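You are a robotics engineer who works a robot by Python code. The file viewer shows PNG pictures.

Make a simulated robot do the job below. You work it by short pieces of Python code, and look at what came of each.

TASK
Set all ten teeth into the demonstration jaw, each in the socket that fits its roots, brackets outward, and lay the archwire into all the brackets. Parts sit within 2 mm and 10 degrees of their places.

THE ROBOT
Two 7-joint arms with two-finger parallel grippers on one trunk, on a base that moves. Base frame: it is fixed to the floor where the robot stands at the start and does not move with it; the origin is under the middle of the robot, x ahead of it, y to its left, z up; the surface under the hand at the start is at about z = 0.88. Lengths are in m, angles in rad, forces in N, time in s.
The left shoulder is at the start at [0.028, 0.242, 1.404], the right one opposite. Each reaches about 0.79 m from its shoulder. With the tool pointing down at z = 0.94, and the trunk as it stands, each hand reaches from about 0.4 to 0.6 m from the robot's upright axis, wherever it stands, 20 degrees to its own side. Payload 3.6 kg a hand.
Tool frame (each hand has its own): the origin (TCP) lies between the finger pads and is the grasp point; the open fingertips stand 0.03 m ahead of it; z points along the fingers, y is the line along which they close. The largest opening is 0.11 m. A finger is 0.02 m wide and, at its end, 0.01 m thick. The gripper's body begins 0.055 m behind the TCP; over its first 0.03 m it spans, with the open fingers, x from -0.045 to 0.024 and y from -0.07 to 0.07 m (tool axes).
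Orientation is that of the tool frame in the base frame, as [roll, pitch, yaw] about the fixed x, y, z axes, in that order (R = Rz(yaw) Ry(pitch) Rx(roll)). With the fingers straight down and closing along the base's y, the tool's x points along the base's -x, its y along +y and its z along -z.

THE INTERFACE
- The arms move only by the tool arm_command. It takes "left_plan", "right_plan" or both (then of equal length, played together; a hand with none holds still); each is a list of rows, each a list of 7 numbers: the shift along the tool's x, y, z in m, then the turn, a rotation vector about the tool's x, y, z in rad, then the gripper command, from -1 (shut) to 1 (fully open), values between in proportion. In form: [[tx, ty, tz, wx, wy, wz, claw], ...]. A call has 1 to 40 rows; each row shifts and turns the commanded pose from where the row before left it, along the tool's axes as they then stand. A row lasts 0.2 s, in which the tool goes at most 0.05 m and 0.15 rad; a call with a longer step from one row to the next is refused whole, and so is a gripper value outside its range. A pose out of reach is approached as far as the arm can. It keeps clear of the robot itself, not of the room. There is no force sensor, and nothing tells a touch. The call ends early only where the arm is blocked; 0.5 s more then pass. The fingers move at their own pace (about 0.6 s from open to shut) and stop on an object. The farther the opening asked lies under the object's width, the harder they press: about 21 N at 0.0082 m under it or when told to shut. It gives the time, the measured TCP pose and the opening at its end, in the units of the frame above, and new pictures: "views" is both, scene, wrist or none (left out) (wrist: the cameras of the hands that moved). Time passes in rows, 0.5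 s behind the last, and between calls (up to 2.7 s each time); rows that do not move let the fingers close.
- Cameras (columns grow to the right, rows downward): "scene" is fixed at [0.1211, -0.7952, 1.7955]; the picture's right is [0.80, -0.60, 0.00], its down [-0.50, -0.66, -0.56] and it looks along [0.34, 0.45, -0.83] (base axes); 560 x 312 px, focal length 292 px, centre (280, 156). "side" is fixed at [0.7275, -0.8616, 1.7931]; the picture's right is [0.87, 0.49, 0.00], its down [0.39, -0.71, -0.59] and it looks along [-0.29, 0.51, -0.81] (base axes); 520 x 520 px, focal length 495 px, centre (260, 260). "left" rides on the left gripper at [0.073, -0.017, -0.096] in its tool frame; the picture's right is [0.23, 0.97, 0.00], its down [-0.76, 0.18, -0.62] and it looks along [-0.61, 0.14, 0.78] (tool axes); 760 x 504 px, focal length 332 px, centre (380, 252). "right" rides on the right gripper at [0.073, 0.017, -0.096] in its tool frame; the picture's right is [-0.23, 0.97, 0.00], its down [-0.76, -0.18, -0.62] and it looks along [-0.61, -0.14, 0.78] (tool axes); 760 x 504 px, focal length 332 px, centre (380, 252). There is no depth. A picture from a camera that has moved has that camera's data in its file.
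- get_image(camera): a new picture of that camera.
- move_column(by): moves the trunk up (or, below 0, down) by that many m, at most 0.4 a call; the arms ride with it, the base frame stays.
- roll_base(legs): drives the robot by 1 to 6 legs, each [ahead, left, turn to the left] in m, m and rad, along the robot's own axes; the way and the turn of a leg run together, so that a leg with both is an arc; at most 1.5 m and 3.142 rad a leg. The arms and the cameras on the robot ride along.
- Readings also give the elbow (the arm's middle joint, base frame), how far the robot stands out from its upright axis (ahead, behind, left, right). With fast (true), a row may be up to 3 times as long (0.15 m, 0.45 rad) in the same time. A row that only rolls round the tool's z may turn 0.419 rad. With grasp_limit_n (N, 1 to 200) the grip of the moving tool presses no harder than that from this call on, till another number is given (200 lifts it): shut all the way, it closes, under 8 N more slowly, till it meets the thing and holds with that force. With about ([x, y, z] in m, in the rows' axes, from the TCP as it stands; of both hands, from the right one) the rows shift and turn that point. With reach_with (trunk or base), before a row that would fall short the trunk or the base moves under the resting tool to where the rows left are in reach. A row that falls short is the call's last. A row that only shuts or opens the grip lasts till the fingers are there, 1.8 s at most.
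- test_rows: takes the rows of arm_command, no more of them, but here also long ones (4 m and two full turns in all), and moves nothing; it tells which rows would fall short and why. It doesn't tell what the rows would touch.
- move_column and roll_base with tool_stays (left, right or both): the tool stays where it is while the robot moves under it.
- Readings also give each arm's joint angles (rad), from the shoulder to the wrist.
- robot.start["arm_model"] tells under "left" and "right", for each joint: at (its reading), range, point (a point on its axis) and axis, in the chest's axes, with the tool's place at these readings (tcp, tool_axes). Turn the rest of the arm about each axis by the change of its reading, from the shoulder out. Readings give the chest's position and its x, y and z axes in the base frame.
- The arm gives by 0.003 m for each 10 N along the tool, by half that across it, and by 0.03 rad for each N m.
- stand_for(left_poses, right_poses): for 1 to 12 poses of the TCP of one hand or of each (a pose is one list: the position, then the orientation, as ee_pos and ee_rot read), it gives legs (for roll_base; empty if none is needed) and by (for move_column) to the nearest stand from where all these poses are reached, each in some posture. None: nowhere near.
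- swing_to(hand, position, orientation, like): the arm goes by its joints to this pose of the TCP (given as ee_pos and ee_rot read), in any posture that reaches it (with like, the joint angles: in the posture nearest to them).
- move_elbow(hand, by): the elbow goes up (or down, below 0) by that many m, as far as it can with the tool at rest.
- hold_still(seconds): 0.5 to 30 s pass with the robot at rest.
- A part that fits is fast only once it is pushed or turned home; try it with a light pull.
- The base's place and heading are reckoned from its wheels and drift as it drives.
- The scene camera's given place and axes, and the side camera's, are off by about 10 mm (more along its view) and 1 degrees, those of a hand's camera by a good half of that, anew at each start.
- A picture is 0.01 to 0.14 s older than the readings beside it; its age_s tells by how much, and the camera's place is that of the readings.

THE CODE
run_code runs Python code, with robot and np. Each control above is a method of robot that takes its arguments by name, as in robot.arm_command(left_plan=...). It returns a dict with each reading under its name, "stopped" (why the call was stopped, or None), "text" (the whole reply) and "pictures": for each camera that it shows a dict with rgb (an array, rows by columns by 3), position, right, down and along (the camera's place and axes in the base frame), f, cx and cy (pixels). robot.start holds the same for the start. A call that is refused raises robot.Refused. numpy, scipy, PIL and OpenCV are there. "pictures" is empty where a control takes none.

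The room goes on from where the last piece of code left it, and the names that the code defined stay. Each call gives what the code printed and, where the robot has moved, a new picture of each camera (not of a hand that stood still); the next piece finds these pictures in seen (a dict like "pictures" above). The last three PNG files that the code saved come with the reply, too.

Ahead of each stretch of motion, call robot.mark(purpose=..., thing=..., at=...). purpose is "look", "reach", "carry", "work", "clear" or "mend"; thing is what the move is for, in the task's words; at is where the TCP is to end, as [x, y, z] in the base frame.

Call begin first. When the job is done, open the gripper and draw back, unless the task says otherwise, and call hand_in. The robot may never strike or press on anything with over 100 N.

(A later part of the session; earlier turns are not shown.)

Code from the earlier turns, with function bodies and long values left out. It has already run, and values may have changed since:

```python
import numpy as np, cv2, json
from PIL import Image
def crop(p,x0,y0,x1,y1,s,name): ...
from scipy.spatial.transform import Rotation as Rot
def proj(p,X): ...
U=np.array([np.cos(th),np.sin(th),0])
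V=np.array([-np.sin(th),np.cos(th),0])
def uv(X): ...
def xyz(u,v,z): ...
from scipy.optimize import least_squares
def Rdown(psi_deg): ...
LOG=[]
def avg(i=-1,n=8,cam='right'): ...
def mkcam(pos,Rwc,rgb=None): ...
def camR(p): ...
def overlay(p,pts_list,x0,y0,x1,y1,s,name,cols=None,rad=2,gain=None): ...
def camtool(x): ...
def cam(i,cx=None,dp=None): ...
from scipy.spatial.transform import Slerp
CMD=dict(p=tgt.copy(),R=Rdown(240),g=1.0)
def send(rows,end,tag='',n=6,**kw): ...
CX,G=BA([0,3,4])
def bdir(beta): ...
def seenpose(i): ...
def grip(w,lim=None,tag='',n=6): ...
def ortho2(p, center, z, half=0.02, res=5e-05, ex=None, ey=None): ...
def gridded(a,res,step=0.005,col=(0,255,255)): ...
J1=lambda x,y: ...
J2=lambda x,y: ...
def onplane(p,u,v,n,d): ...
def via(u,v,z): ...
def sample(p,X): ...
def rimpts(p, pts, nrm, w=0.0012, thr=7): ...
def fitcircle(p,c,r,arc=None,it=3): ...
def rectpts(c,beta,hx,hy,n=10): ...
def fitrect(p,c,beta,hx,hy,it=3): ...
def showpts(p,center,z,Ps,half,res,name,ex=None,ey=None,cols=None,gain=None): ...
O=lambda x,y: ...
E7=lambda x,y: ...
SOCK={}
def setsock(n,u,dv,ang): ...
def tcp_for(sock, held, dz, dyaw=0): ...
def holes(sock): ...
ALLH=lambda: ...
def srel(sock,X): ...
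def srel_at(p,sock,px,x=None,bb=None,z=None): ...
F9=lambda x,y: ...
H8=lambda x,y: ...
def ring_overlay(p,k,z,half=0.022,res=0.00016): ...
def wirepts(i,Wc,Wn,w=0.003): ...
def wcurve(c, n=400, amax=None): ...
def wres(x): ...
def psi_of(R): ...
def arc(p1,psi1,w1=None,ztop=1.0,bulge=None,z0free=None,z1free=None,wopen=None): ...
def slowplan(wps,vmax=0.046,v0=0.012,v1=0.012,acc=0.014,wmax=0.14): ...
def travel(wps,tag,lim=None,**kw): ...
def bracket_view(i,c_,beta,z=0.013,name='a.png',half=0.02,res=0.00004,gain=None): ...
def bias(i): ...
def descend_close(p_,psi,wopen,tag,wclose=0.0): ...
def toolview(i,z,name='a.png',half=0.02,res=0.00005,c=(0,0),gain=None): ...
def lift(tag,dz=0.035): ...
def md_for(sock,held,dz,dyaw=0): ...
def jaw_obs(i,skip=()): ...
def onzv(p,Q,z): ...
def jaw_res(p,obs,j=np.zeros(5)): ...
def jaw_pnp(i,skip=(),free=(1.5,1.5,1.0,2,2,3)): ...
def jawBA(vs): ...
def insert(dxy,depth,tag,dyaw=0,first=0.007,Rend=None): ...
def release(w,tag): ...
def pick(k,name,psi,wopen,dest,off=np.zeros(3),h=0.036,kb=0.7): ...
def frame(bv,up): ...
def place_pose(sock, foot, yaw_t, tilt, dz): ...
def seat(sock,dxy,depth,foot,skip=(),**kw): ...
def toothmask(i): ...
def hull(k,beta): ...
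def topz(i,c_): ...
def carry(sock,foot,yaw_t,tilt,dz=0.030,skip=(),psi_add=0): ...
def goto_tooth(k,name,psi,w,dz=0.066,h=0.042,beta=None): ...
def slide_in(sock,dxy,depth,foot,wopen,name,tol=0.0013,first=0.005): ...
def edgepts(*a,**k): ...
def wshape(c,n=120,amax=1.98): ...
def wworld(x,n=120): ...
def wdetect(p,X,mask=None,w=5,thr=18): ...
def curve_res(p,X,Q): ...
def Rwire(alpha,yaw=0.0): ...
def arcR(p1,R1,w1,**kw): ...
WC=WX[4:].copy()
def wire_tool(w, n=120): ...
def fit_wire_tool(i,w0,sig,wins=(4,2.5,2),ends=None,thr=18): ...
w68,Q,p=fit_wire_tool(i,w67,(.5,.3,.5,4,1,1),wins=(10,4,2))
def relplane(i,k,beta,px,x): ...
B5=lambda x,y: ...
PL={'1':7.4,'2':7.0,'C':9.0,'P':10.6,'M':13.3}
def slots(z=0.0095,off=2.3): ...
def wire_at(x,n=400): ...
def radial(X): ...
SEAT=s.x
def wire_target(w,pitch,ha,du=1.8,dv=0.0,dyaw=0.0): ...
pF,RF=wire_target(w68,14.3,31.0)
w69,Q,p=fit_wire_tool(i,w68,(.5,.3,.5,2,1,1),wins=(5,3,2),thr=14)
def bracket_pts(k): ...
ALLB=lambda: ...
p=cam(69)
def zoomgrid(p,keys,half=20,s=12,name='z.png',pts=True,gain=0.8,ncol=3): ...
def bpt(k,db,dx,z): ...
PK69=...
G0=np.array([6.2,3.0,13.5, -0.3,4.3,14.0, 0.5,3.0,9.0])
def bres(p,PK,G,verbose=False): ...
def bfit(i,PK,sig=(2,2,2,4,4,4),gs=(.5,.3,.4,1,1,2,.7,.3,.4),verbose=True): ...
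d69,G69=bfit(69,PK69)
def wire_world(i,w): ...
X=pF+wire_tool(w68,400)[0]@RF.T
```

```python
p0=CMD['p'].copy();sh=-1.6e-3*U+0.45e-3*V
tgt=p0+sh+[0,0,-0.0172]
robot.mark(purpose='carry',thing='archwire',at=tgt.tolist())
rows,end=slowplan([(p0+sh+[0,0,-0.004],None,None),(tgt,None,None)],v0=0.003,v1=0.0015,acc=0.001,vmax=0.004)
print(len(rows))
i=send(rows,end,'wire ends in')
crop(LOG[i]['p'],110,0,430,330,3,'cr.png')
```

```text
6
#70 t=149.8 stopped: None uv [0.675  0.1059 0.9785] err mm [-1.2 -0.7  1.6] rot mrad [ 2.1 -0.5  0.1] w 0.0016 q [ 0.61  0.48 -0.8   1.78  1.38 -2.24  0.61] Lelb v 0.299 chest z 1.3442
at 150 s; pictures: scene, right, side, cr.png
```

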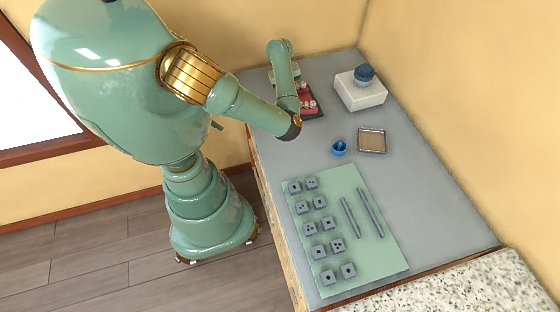

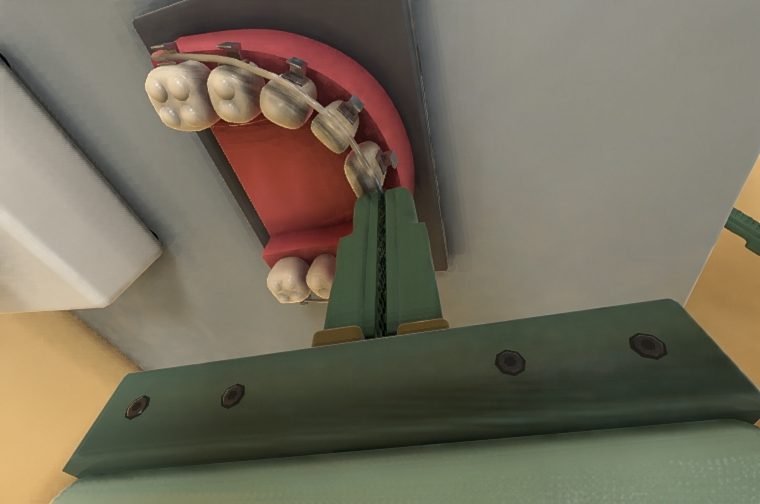

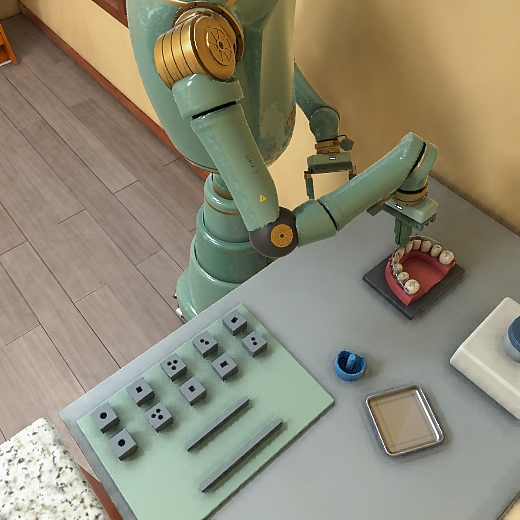

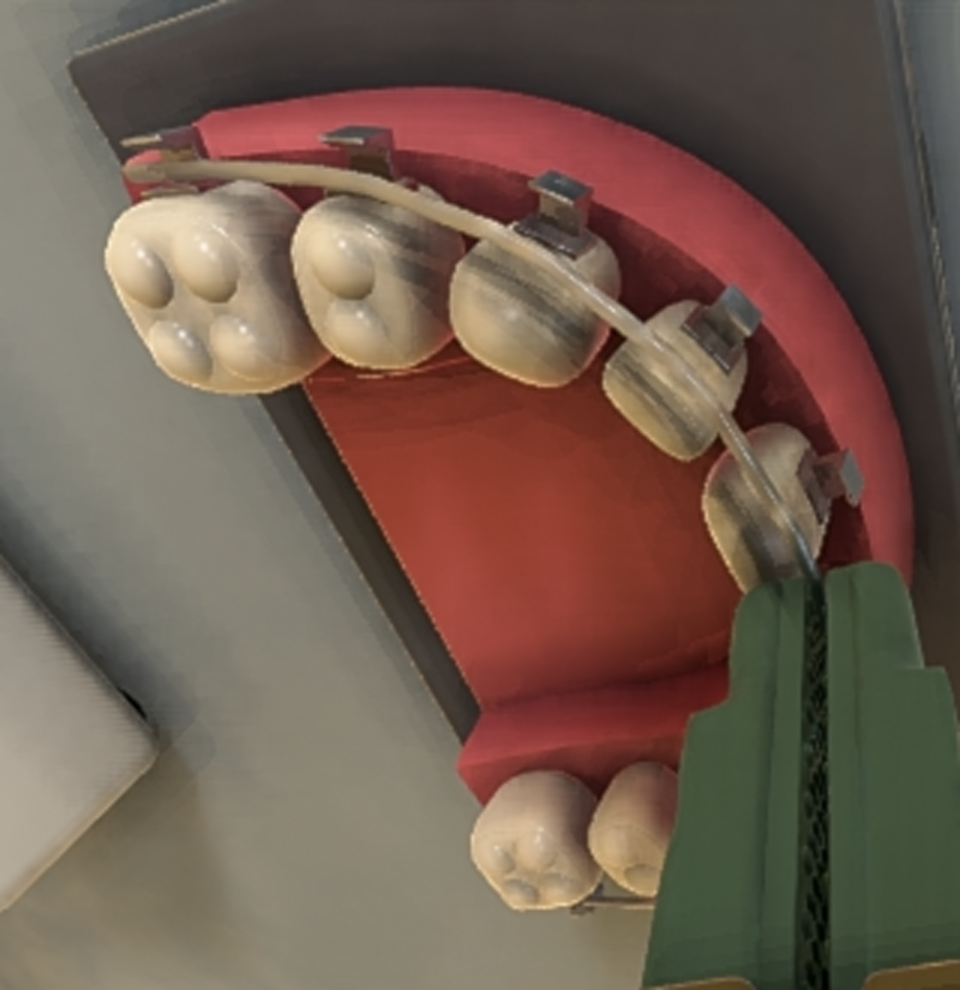

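```python
LOG[70]['dp']=d69.copy()
print(zoomgrid(cam(70),['RM','RP','RC','R2','R1','LM'],half=20))
w70,Q,_=fit_wire_tool(70,w69,(1,1,1,2,1,1))
print({k:np.round(v,1).tolist() for k,v in radial(wire_world(70,w70)).items()})
crop(avg(-1,8,'side').astype(np.uint8),360,200,480,330,8,'side.png')
```

```text
{'RM': (149, 33), 'RP': (212, 32), 'RC': (280, 49), 'R2': (337, 87), 'R1': (373, 141), 'LM': (287, 280)}
wire in tool [ 2.04 -1.88 31.46 -7.92 -1.03 -0.76] +- [1.16 0.33 1.07 1.   0.57 0.6 ] 71 pts, median px 0.75
{'LM': [-1.0, 15.7], 'RM': [5.5, 17.8], 'LP': [-1.4, 19.1], 'RP': [4.2, 21.2], 'LC': [-1.9, 22.2], 'RC': [2.7, 24.0], 'L2': [-2.7, 24.4], 'R2': [0.2, 25.7], 'L1': [-1.7, 25.9], 'R1': [-0.7, 26.4]}
at 150 s; pictures: z.png, side.png
```

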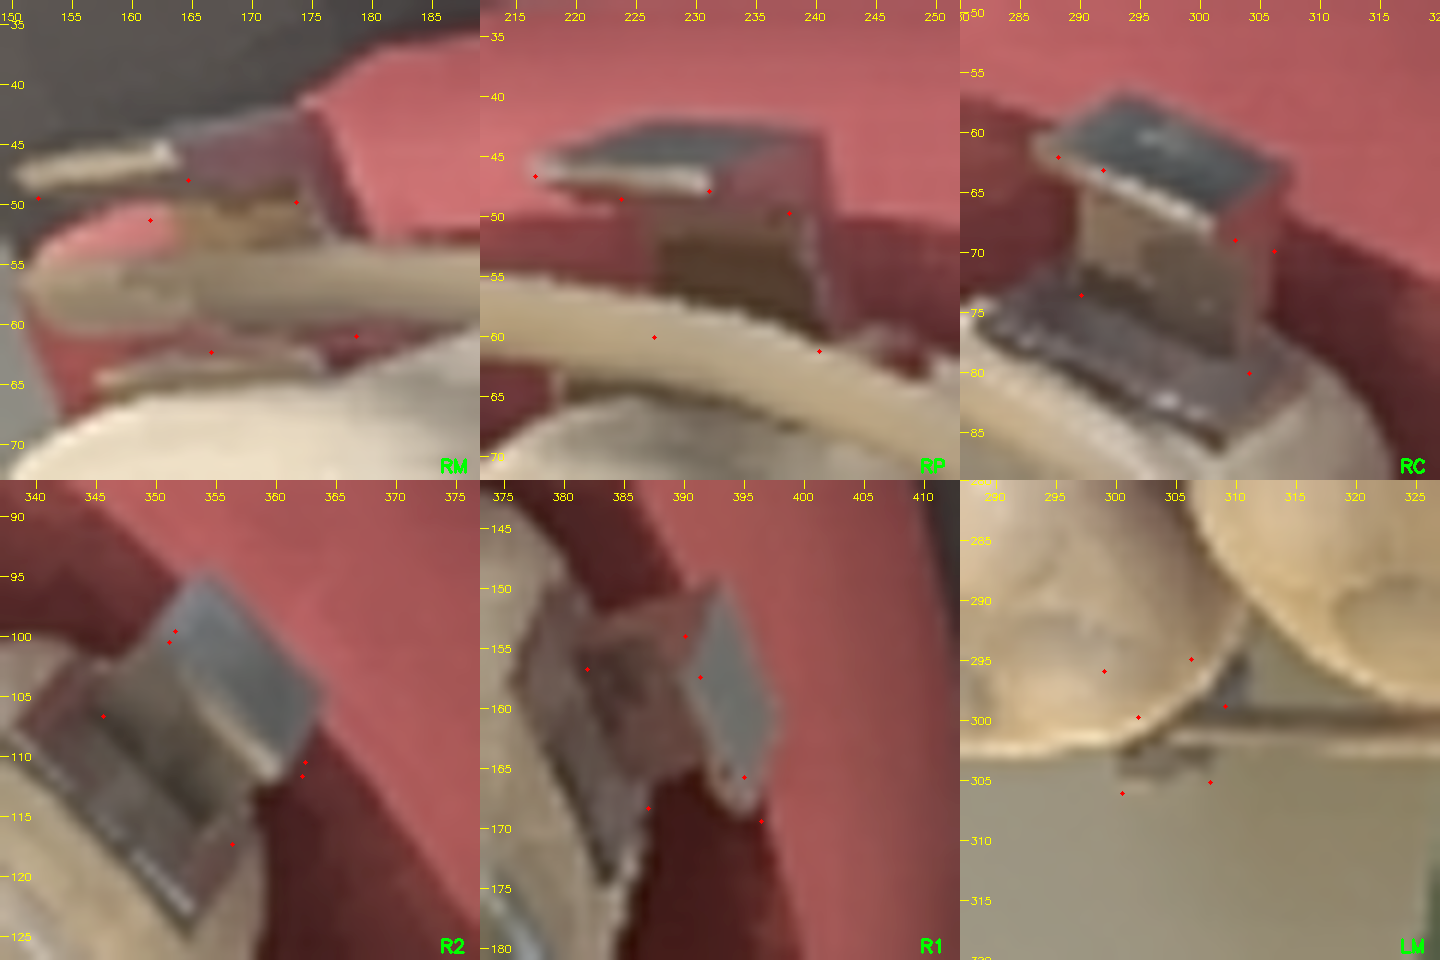

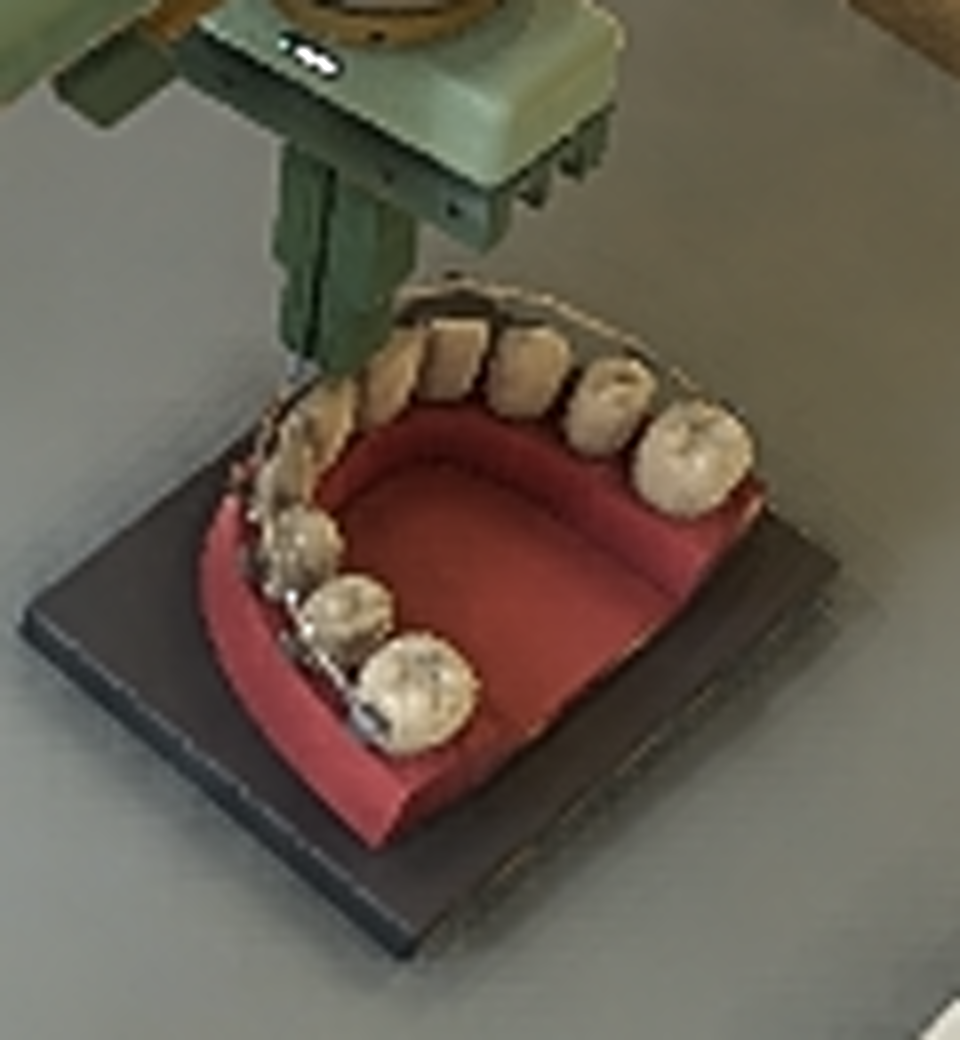

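```python
PK70=dict(lip={'RM':[(150.2,47.5),(163.5,45.8)],'RP':[(216.2,46.0),(231.0,47.1)],'RC':[(286.3,61.0),(301.3,67.6)],'R2':[(350.0,100.2),(360.3,112.0)],'R1':[(389.5,156),(394.6,168.6)],'LM':[(300.3,304.8),(308,304.2)]},
 plate={'RM':[(157,65),(175.6,63.5)],'RC':[(281.2,76.0),(302,86.0)],'R2':[(337.8,108),(352.7,124.2)],'R1':[(375.8,157.8),(383.6,174.8)]},
 floor={'RC':[(289.8,72.5),(303,78.8)],'R2':[(344.3,104.6),(354,115.8)]})
G0=G69.copy()
d70,G70=bfit(70,PK70);LOG[70]['dp']=d70
print('bias uvz',np.round([bias(70)@U,bias(70)@V,bias(70)[2]],4)*1e3, Rot.from_matrix(seenpose(70)[1]@CMD['R'].T).as_rotvec()*1e3)
a=LOG[70]['p']['rgb']
def gridcrop(im,x0,y0,x1,y1,s,name,pts=(),gain=0.8,step=10):
    a=overlay(dict(rgb=im),list(pts),x0,y0,x1,y1,s,None,gain=gain)
    for x in range(x0,x1):
        if x%step==0: cv2.line(a,((x-x0)*s,0),((x-x0)*s,8),(255,255,0),1);cv2.putText(a,str(x),((x-x0)*s-12,20),0,.35,(255,255,0))
    for y in range(y0,y1):
        if y%step==0: cv2.line(a,(0,(y-y0)*s),(8,(y-y0)*s),(255,255,0),1);cv2.putText(a,str(y),(10,(y-y0)*s+4),0,.35,(255,255,0))
    Image.fromarray(a).save(name)
p=cam(70);w_=w69.copy();w_[3]-=2.5
gridcrop(a,140,30,400,200,5,'a.png',[proj(p,wire_world(70,w69)[::5]),proj(p,wire_world(70,w_)[::5])])
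gridcrop(a,280,275,340,315,16,'b.png',[proj(p,wire_world(70,w69)[::5]),proj(p,wire_world(70,w_)[::5]),proj(p,bracket_pts('LM'))],step=5)
for w in (w69,w_): print({k:np.round(v,1).tolist() for k,v in radial(wire_world(70,w)).items()})
```

```text
lip RM [[0.7, 0.6], [0.1, 0.8]]
lip RP [[-0.9, -0.6], [-1.0, -0.4]]
lip RC [[0.4, -0.0], [0.4, 0.4]]
lip R2 [[-0.5, -0.7], [0.4, -1.1]]
lip R1 [[0.2, 0.4], [0.2, -0.1]]
lip LM [[-1.2, 0.0], [-1.5, -0.3]]
plate RM [[0.2, 0.8], [-0.5, 0.4]]
plate RC [[-0.1, -0.2], [0.0, -0.4]]
plate R2 [[-0.2, -0.0], [1.0, -0.4]]
plate R1 [[-0.2, -0.2], [-0.3, -0.0]]
floor RC [[-0.2, -0.0], [0.1, 0.0]]
floor R2 [[0.2, 1.0], [0.9, 0.1]]
dp [ 0.53  0.1   1.26 -0.39 -3.16  1.67] +- [0.6  0.24 0.83 2.9  4.36 2.31] G [ 6.2   3.03 13.8  -0.11  4.39 13.44  0.66  2.92  8.64]
bias uvz [ 0.1 -0.1  1.9] [ 0.4332 -3.373   1.6958]
{'LM': [3.4, 9.5], 'RM': [2.7, 8.4], 'LP': [3.2, 17.4], 'RP': [2.5, 16.4], 'LC': [3.1, 24.4], 'RC': [2.6, 23.5], 'L2': [2.0, 29.3], 'R2': [1.7, 28.7], 'L1': [2.2, 31.8], 'R1': [2.1, 31.6]}
{'LM': [3.2, 13.2], 'RM': [2.6, 12.2], 'LP': [3.0, 19.8], 'RP': [2.4, 18.8], 'LC': [2.9, 25.7], 'RC': [2.4, 24.9], 'L2': [1.9, 29.8], 'R2': [1.6, 29.2], 'L1': [2.1, 31.8], 'R1': [2.1, 31.6]}
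at 150 s; pictures: a.png, b.png
```

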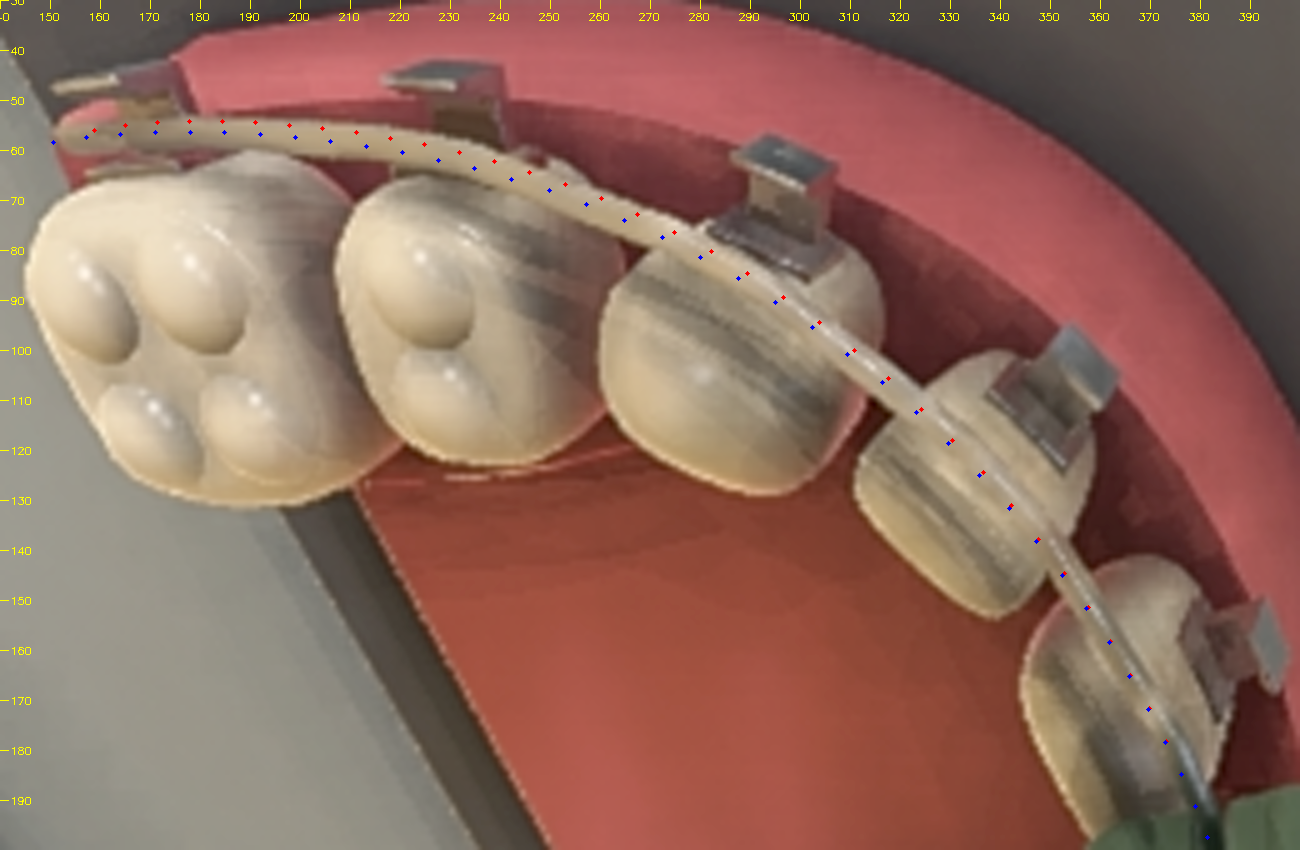

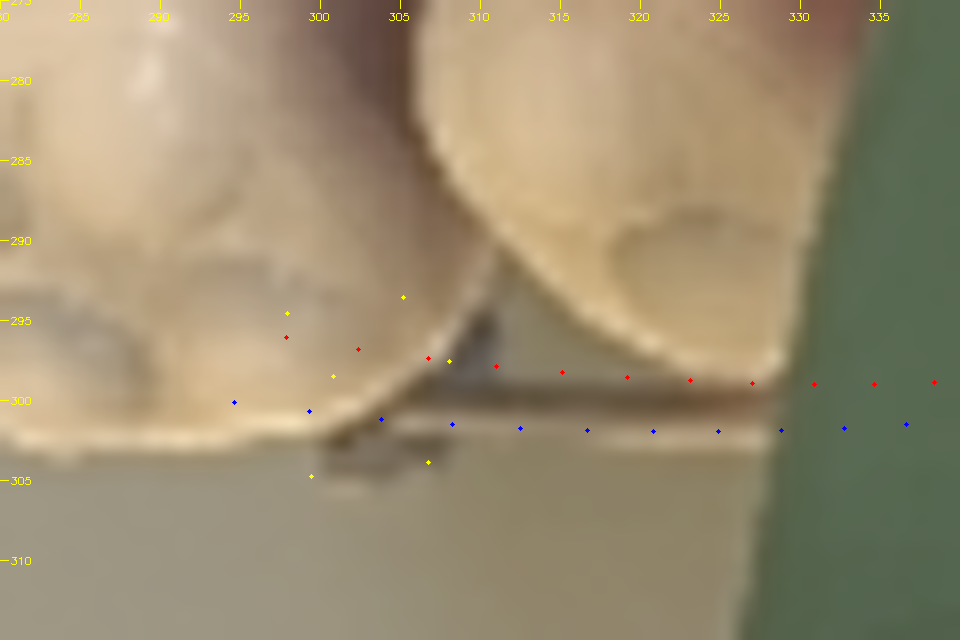

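```python
i=release(0.014,'archwire')
LOG[i]['dp']=d70.copy()
crop(LOG[i]['p'],110,0,430,330,3,'cr.png')
crop(avg(-1,8,'side').astype(np.uint8),360,200,480,330,8,'side.png')
```

```text
#71 t=150.4 stopped: None uv [0.6753 0.1059 0.9781] err mm [-0.9 -0.8  1.2] rot mrad [ 2.1 -0.4 -0.1] w 0.0136 q [ 0.61  0.48 -0.8   1.78  1.37 -2.24  0.61] Lelb v 0.299 chest z 1.3442
at 150 s; pictures: scene, right, side, cr.png, side.png
```

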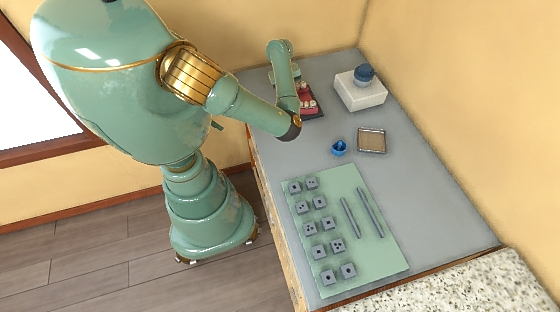

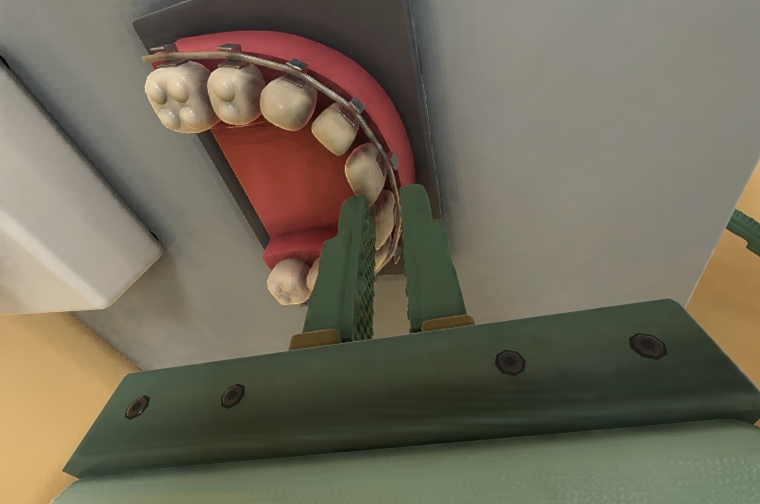

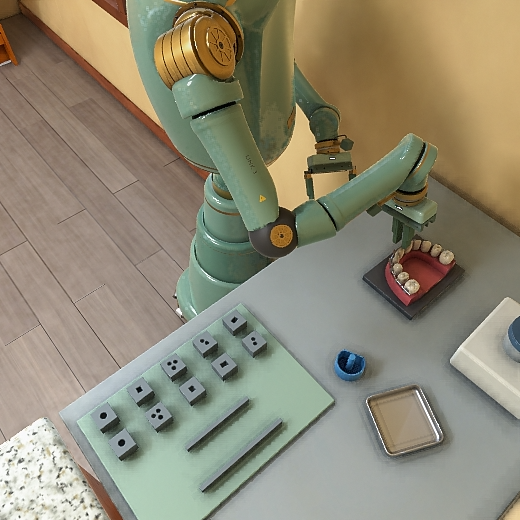

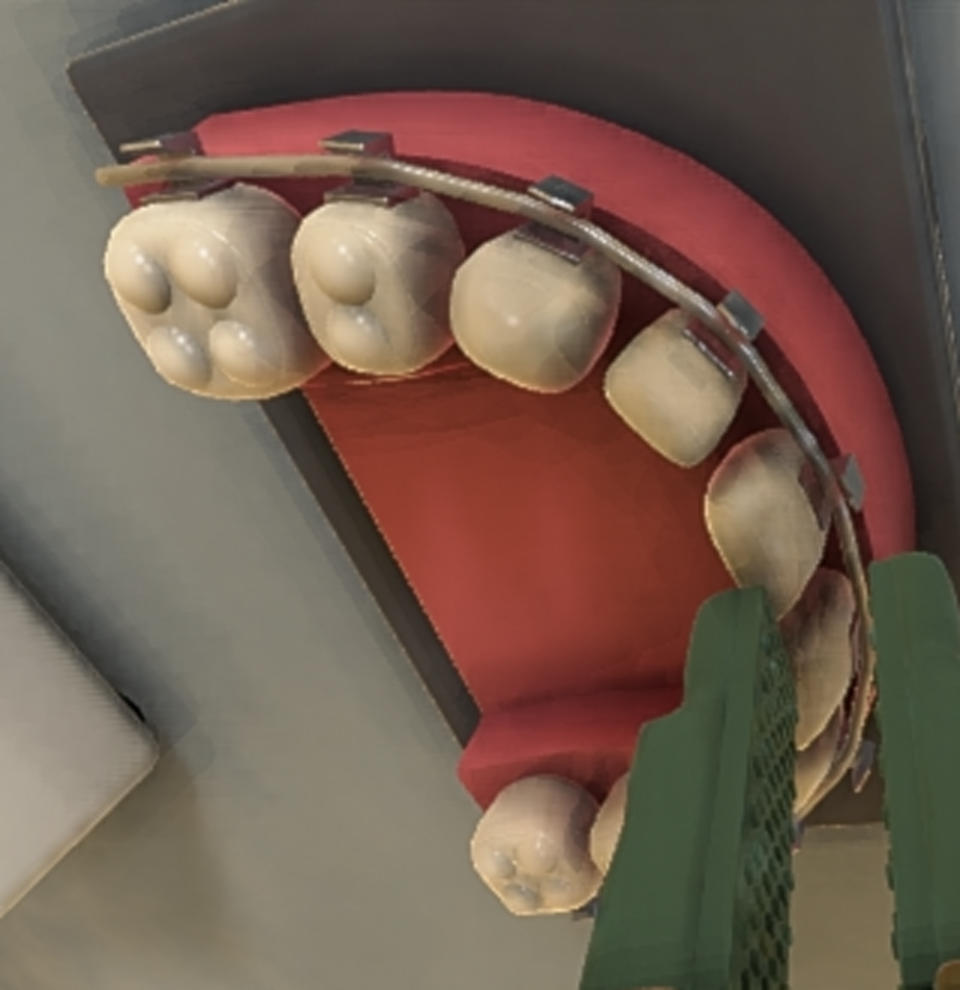

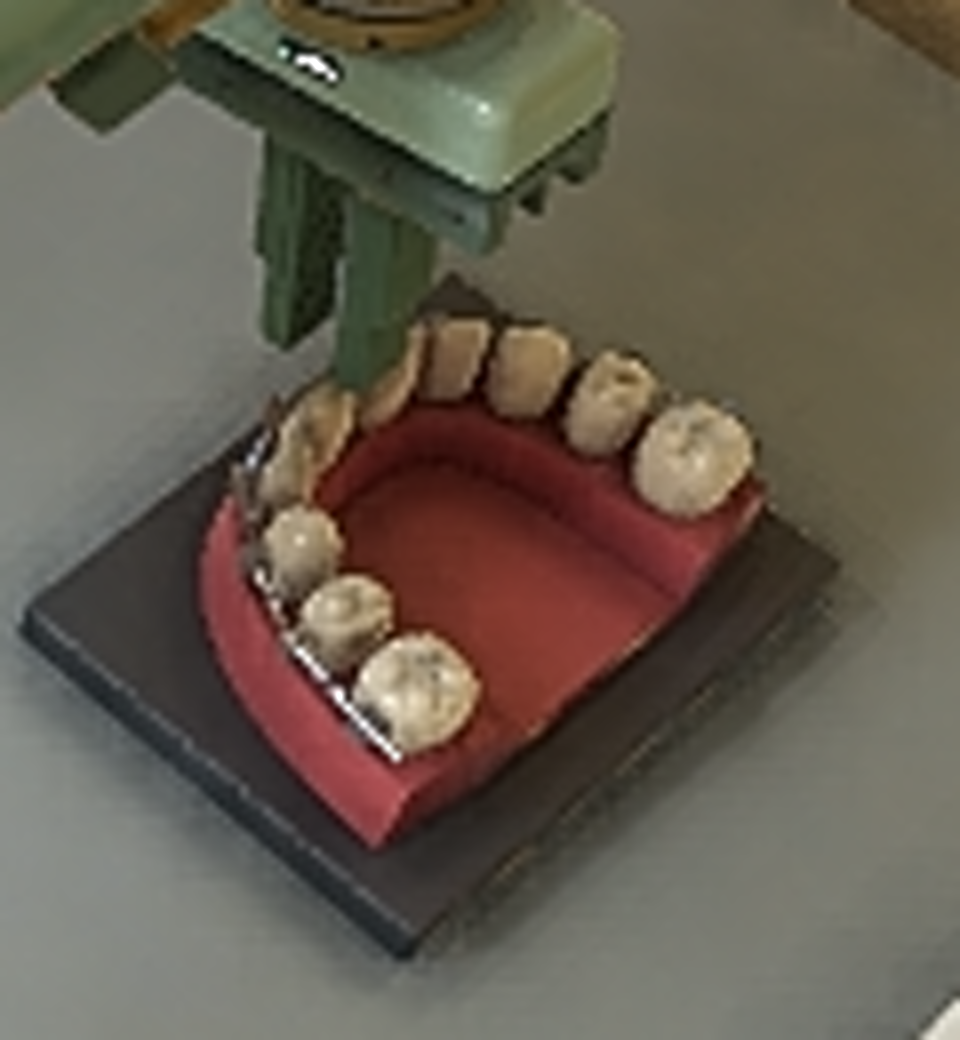

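```python
avg(71,10)
print(zoomgrid(cam(71),['RM','RP','RC','R2','R1','L2'],half=20,pts=False))
p=cam(71);a=LOG[71]['p']['rgb']
X=wire_at(SEAT)+[0,0,0.0005]
gridcrop(a,130,30,420,320,4,'a.png',[proj(p,X[::6])])
gridcrop(a,360,180,420,300,10,'b.png',[proj(p,X[::6]),proj(p,np.r_[bracket_pts('L1')[4:],bracket_pts('L2')[4:],bracket_pts('LC')[4:]])],step=5)
```

```text
{'RM': (148, 31), 'RP': (211, 30), 'RC': (279, 47), 'R2': (337, 86), 'R1': (372, 140), 'L2': (377, 233)}
at 150 s; pictures: z.png, a.png, b.png
```

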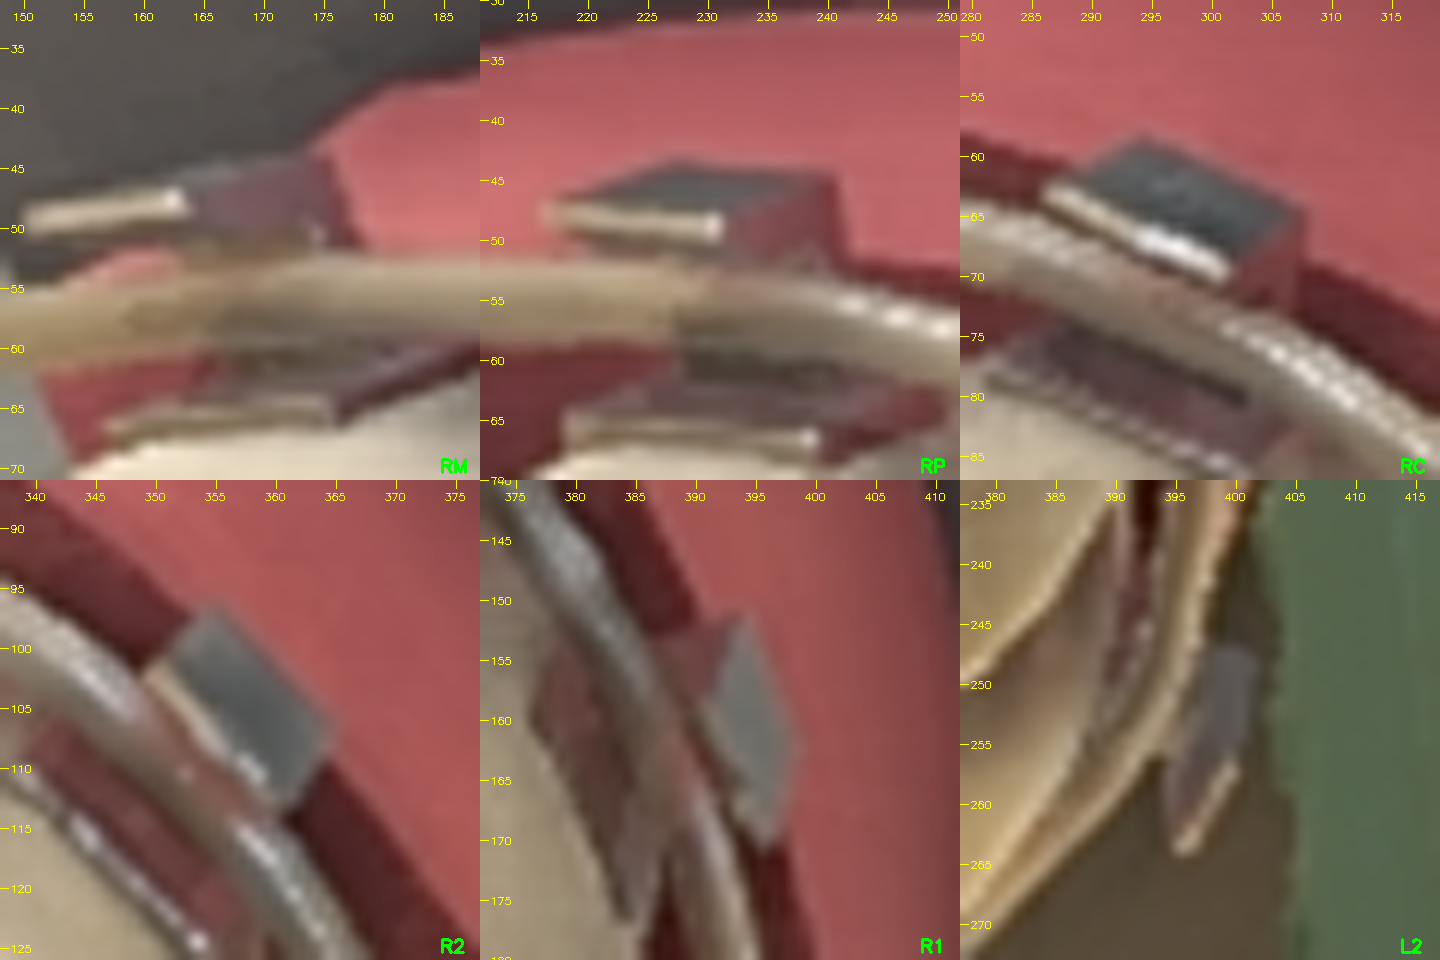

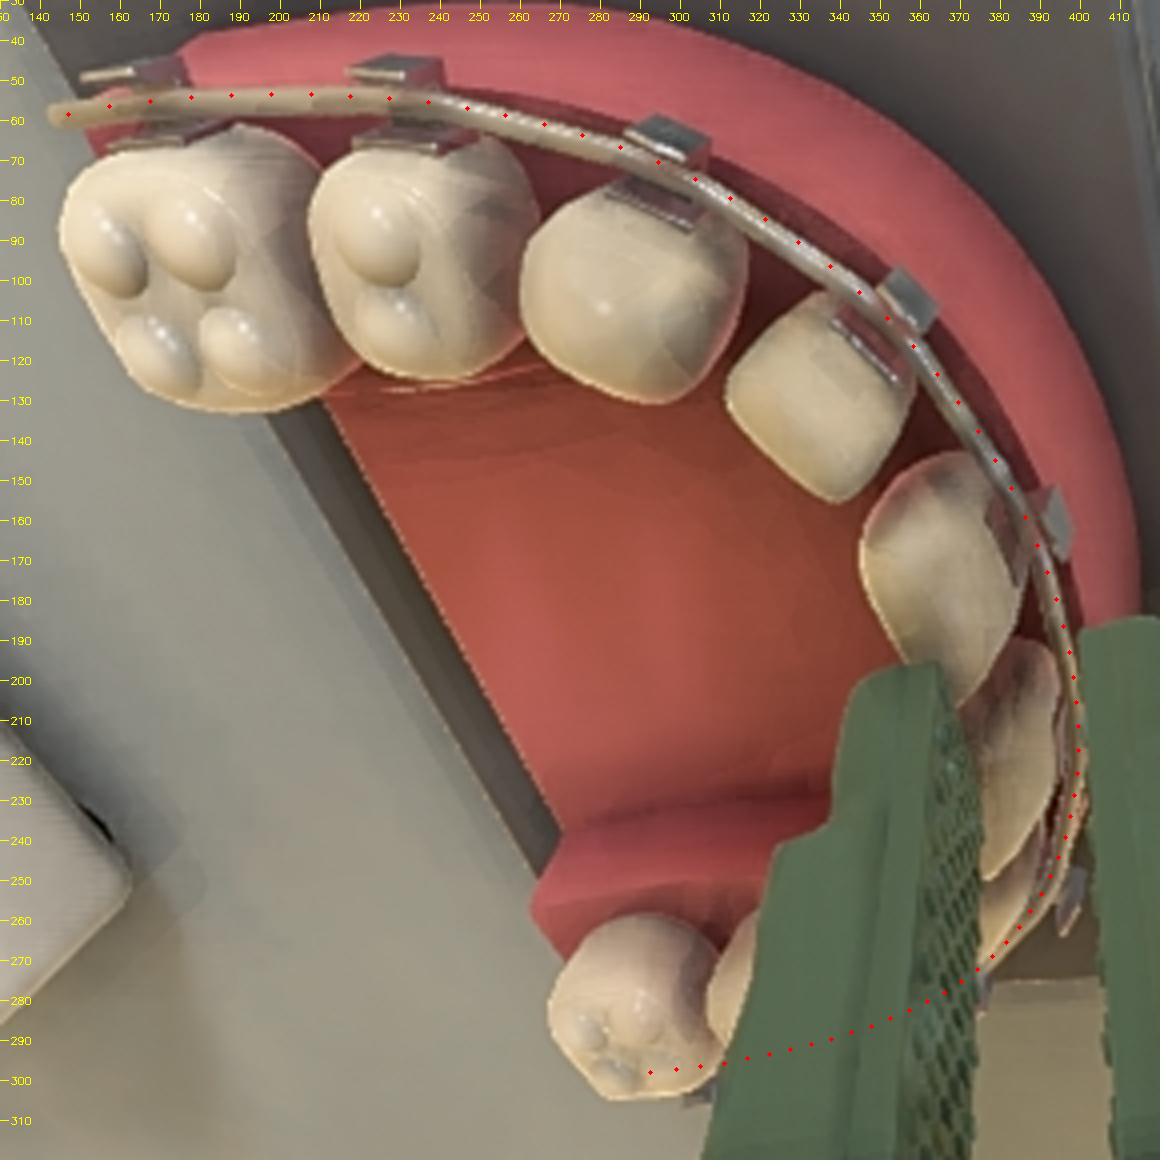

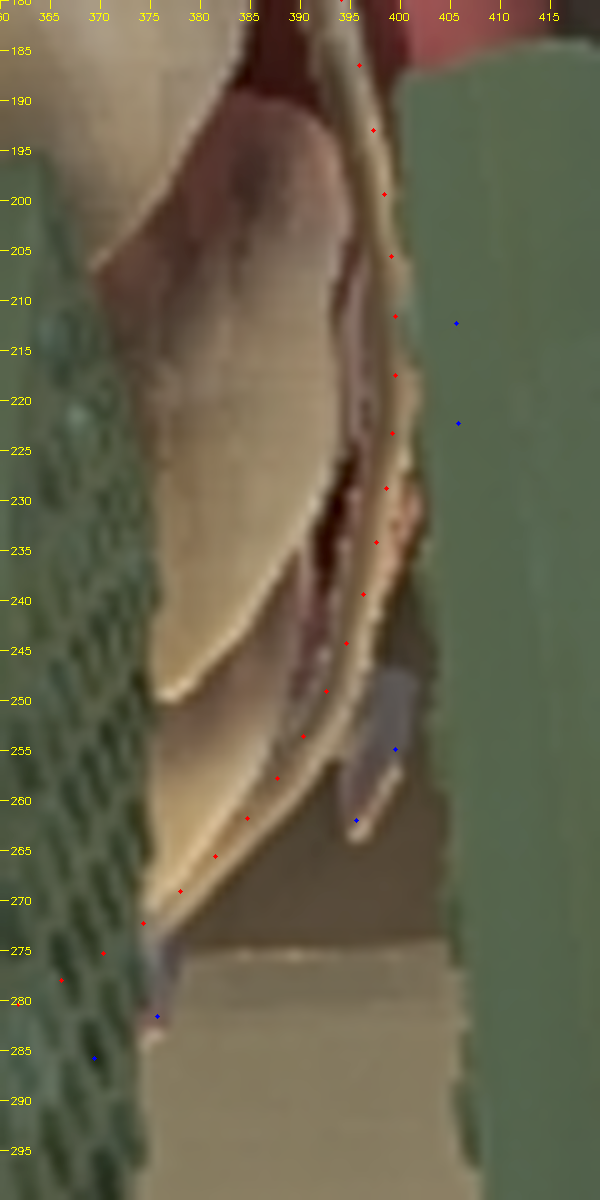

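```python
r=robot.get_image(camera='left');Image.fromarray(r['pictures']['left']['rgb']).save('left.png')
print({k:v for k,v in r.items() if k not in('pictures','text')})
print(psi_of(CMD['R']))
```

```text
{'stopped': None, 'taken': ''}
248.67180783714502
at 150 s; pictures: left.png
```

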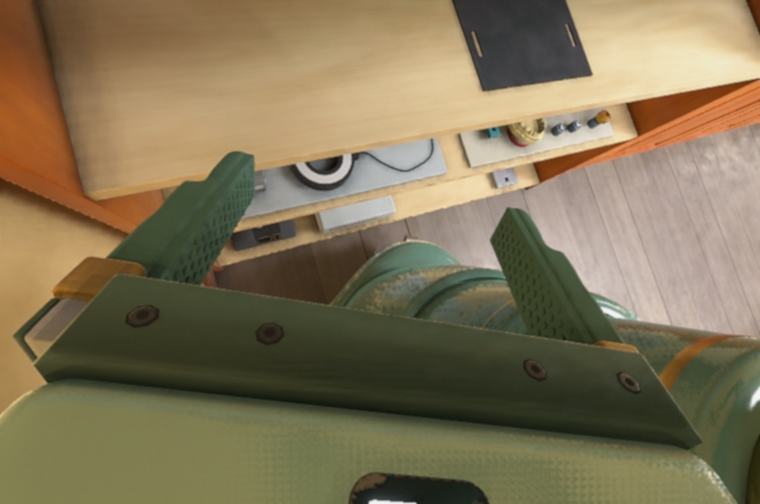

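```python
t=robot.test_rows(right_plan=[[0,0,-0.001,0,0,0,CMD['g']]]);print({k:v for k,v in t.items() if k!='pictures'})
pE=xyz(0.645,0.100,1.06);RE=Rdown(159.2)
p0=CMD['p'].copy();R0=CMD['R'].copy()
sl=Slerp([0,1],Rot.from_matrix([R0,RE]))
wps=[(p0+[0,0,0.015]-0.002*U,R0,0.03),(p0+[0,0,0.04]-0.008*U,sl(0.2).as_matrix(),0.07),(p0+[0,0,0.065]-0.018*U-0.003*V,sl(0.6).as_matrix(),0.10),(pE,RE,0.11)]
rows,end=slowplan(wps,wmax=0.145);print(len(rows));print(robot.test_rows(right_plan=rows)['text'])
ct=camtool(CX);pc=mkcam(pE+RE@ct['position'],RE@camR(ct),np.zeros((504,760,3),np.uint8))
print(np.round(uv(pc['position']),3),{k:proj(pc,bracket_pts(k)).mean(0).round(0).tolist() for k in SOCK})
print('finger tips',proj(ct,np.array([[0.01,0.055,0.03],[0.01,-0.055,0.03],[-0.01,0.055,0.03],[-0.01,-0.055,0.03]])).round(0))
print([ (i,e['tag'],round(psi_of(e['R'])),np.round(e['q'],2).tolist()) for i,e in enumerate(LOG) if e['tag'].startswith('over')])
```

```text
{'stopped': None, 'text': 'every row is in reach', 'every row is in reach': ''}
14
every row is in reach
[0.57  0.116 1.156] {'LM': [509.0, 247.0], 'RM': [339.0, 275.0], 'LP': [503.0, 221.0], 'RP': [336.0, 251.0], 'LC': [487.0, 196.0], 'RC': [340.0, 224.0], 'L2': [461.0, 179.0], 'R2': [355.0, 200.0], 'L1': [424.0, 174.0], 'R1': [385.0, 182.0]}
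finger tips [[516. 163.]
 [263. 215.]
 [515. 205.]
 [281. 250.]]
[(14, 'over LC', 104, [0.96, 0.44, -1.05, 1.39, 1.63, -2.01, 2.96]), (20, 'over RC', 216, [0.84, 0.73, -1.02, 1.7, 1.65, -2.0, 1.04]), (26, 'over RM', 243, [0.81, 0.68, -0.86, 1.5, 1.64, -2.01, 0.35]), (32, 'over L1', 150, [0.82, 0.51, -0.93, 1.6, 1.66, -2.17, 2.3]), (38, 'over R1', 169, [0.73, 0.56, -0.83, 1.7, 1.66, -2.23, 1.96]), (44, 'over R2', 192, [0.69, 0.6, -0.77, 1.72, 1.67, -2.24, 1.53]), (50, 'over L2', 125, [0.94, 0.5, -1.06, 1.51, 1.66, -2.04, 2.68]), (56, 'over RP', 232, [0.71, 0.64, -0.73, 1.62, 1.65, -2.18, 0.67]), (62, 'over LP', 265, [0.87, 0.33, -0.78, 1.29, 1.51, -2.15, 0.06])]
at 150 s; pictures: scene, side
```

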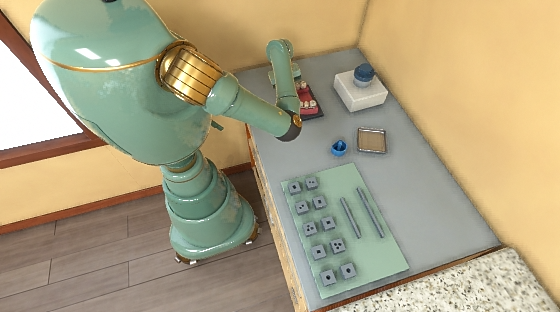

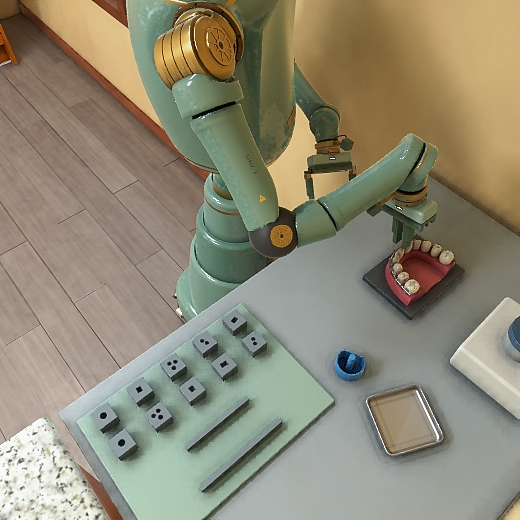

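```python
pl=r['pictures']['left'];cl=np.array(pl['position']);Rc=np.array([pl['right'],pl['down'],pl['along']]).T
Rt=Rc@np.array([[0.23,0.97,0],[-0.76,0.18,-0.62],[-0.61,0.14,0.78]]);tl=cl-Rt@np.array([0.073,-0.017,-0.096])
print('left cam',uv(cl),'left tcp',uv(tl),'x',uv(Rt[:,0]),'y',uv(Rt[:,1]),'z',uv(Rt[:,2]))
```

```text
left cam [0.3924 0.2413 0.9279] left tcp [0.401  0.204  0.8123] x [ 0.6189 -0.2235  0.7549] y [-0.449  -0.8829  0.1078] z [ 0.6398 -0.4019 -0.6496]
at 150 s; pictures: none, as the robot has not moved
```

```python
pE=xyz(0.645,0.112,1.06)
wps=[(p0+[0,0,0.015]-0.002*U,R0,0.03),(p0+[0,0,0.04]-0.008*U+0.001*V,sl(0.2).as_matrix(),0.07),(p0+[0,0,0.065]-0.018*U+0.003*V,sl(0.6).as_matrix(),0.10),(pE,RE,0.11)]
robot.mark(purpose='clear',thing='archwire',at=pE.tolist())
i=travel(wps,'drawn back',wmax=0.145)
avg(i,16)
crop(LOG[i]['p'],280,130,540,330,5,'cr.png')
crop(avg(-1,10,'side').astype(np.uint8),355,215,475,325,8,'side.png')
```

```text
#72 t=153.6 stopped: None uv [0.6459 0.1108 1.0616] err mm [ 0.4 -1.4  1.6] rot mrad [ -3.6  -3.  -11. ] w 0.1094 q [ 0.94  0.6  -1.02  1.88  1.94 -2.33  2.5 ] Lelb v 0.296 chest z 1.3443
at 154 s; pictures: scene, right, side, cr.png, side.png
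```

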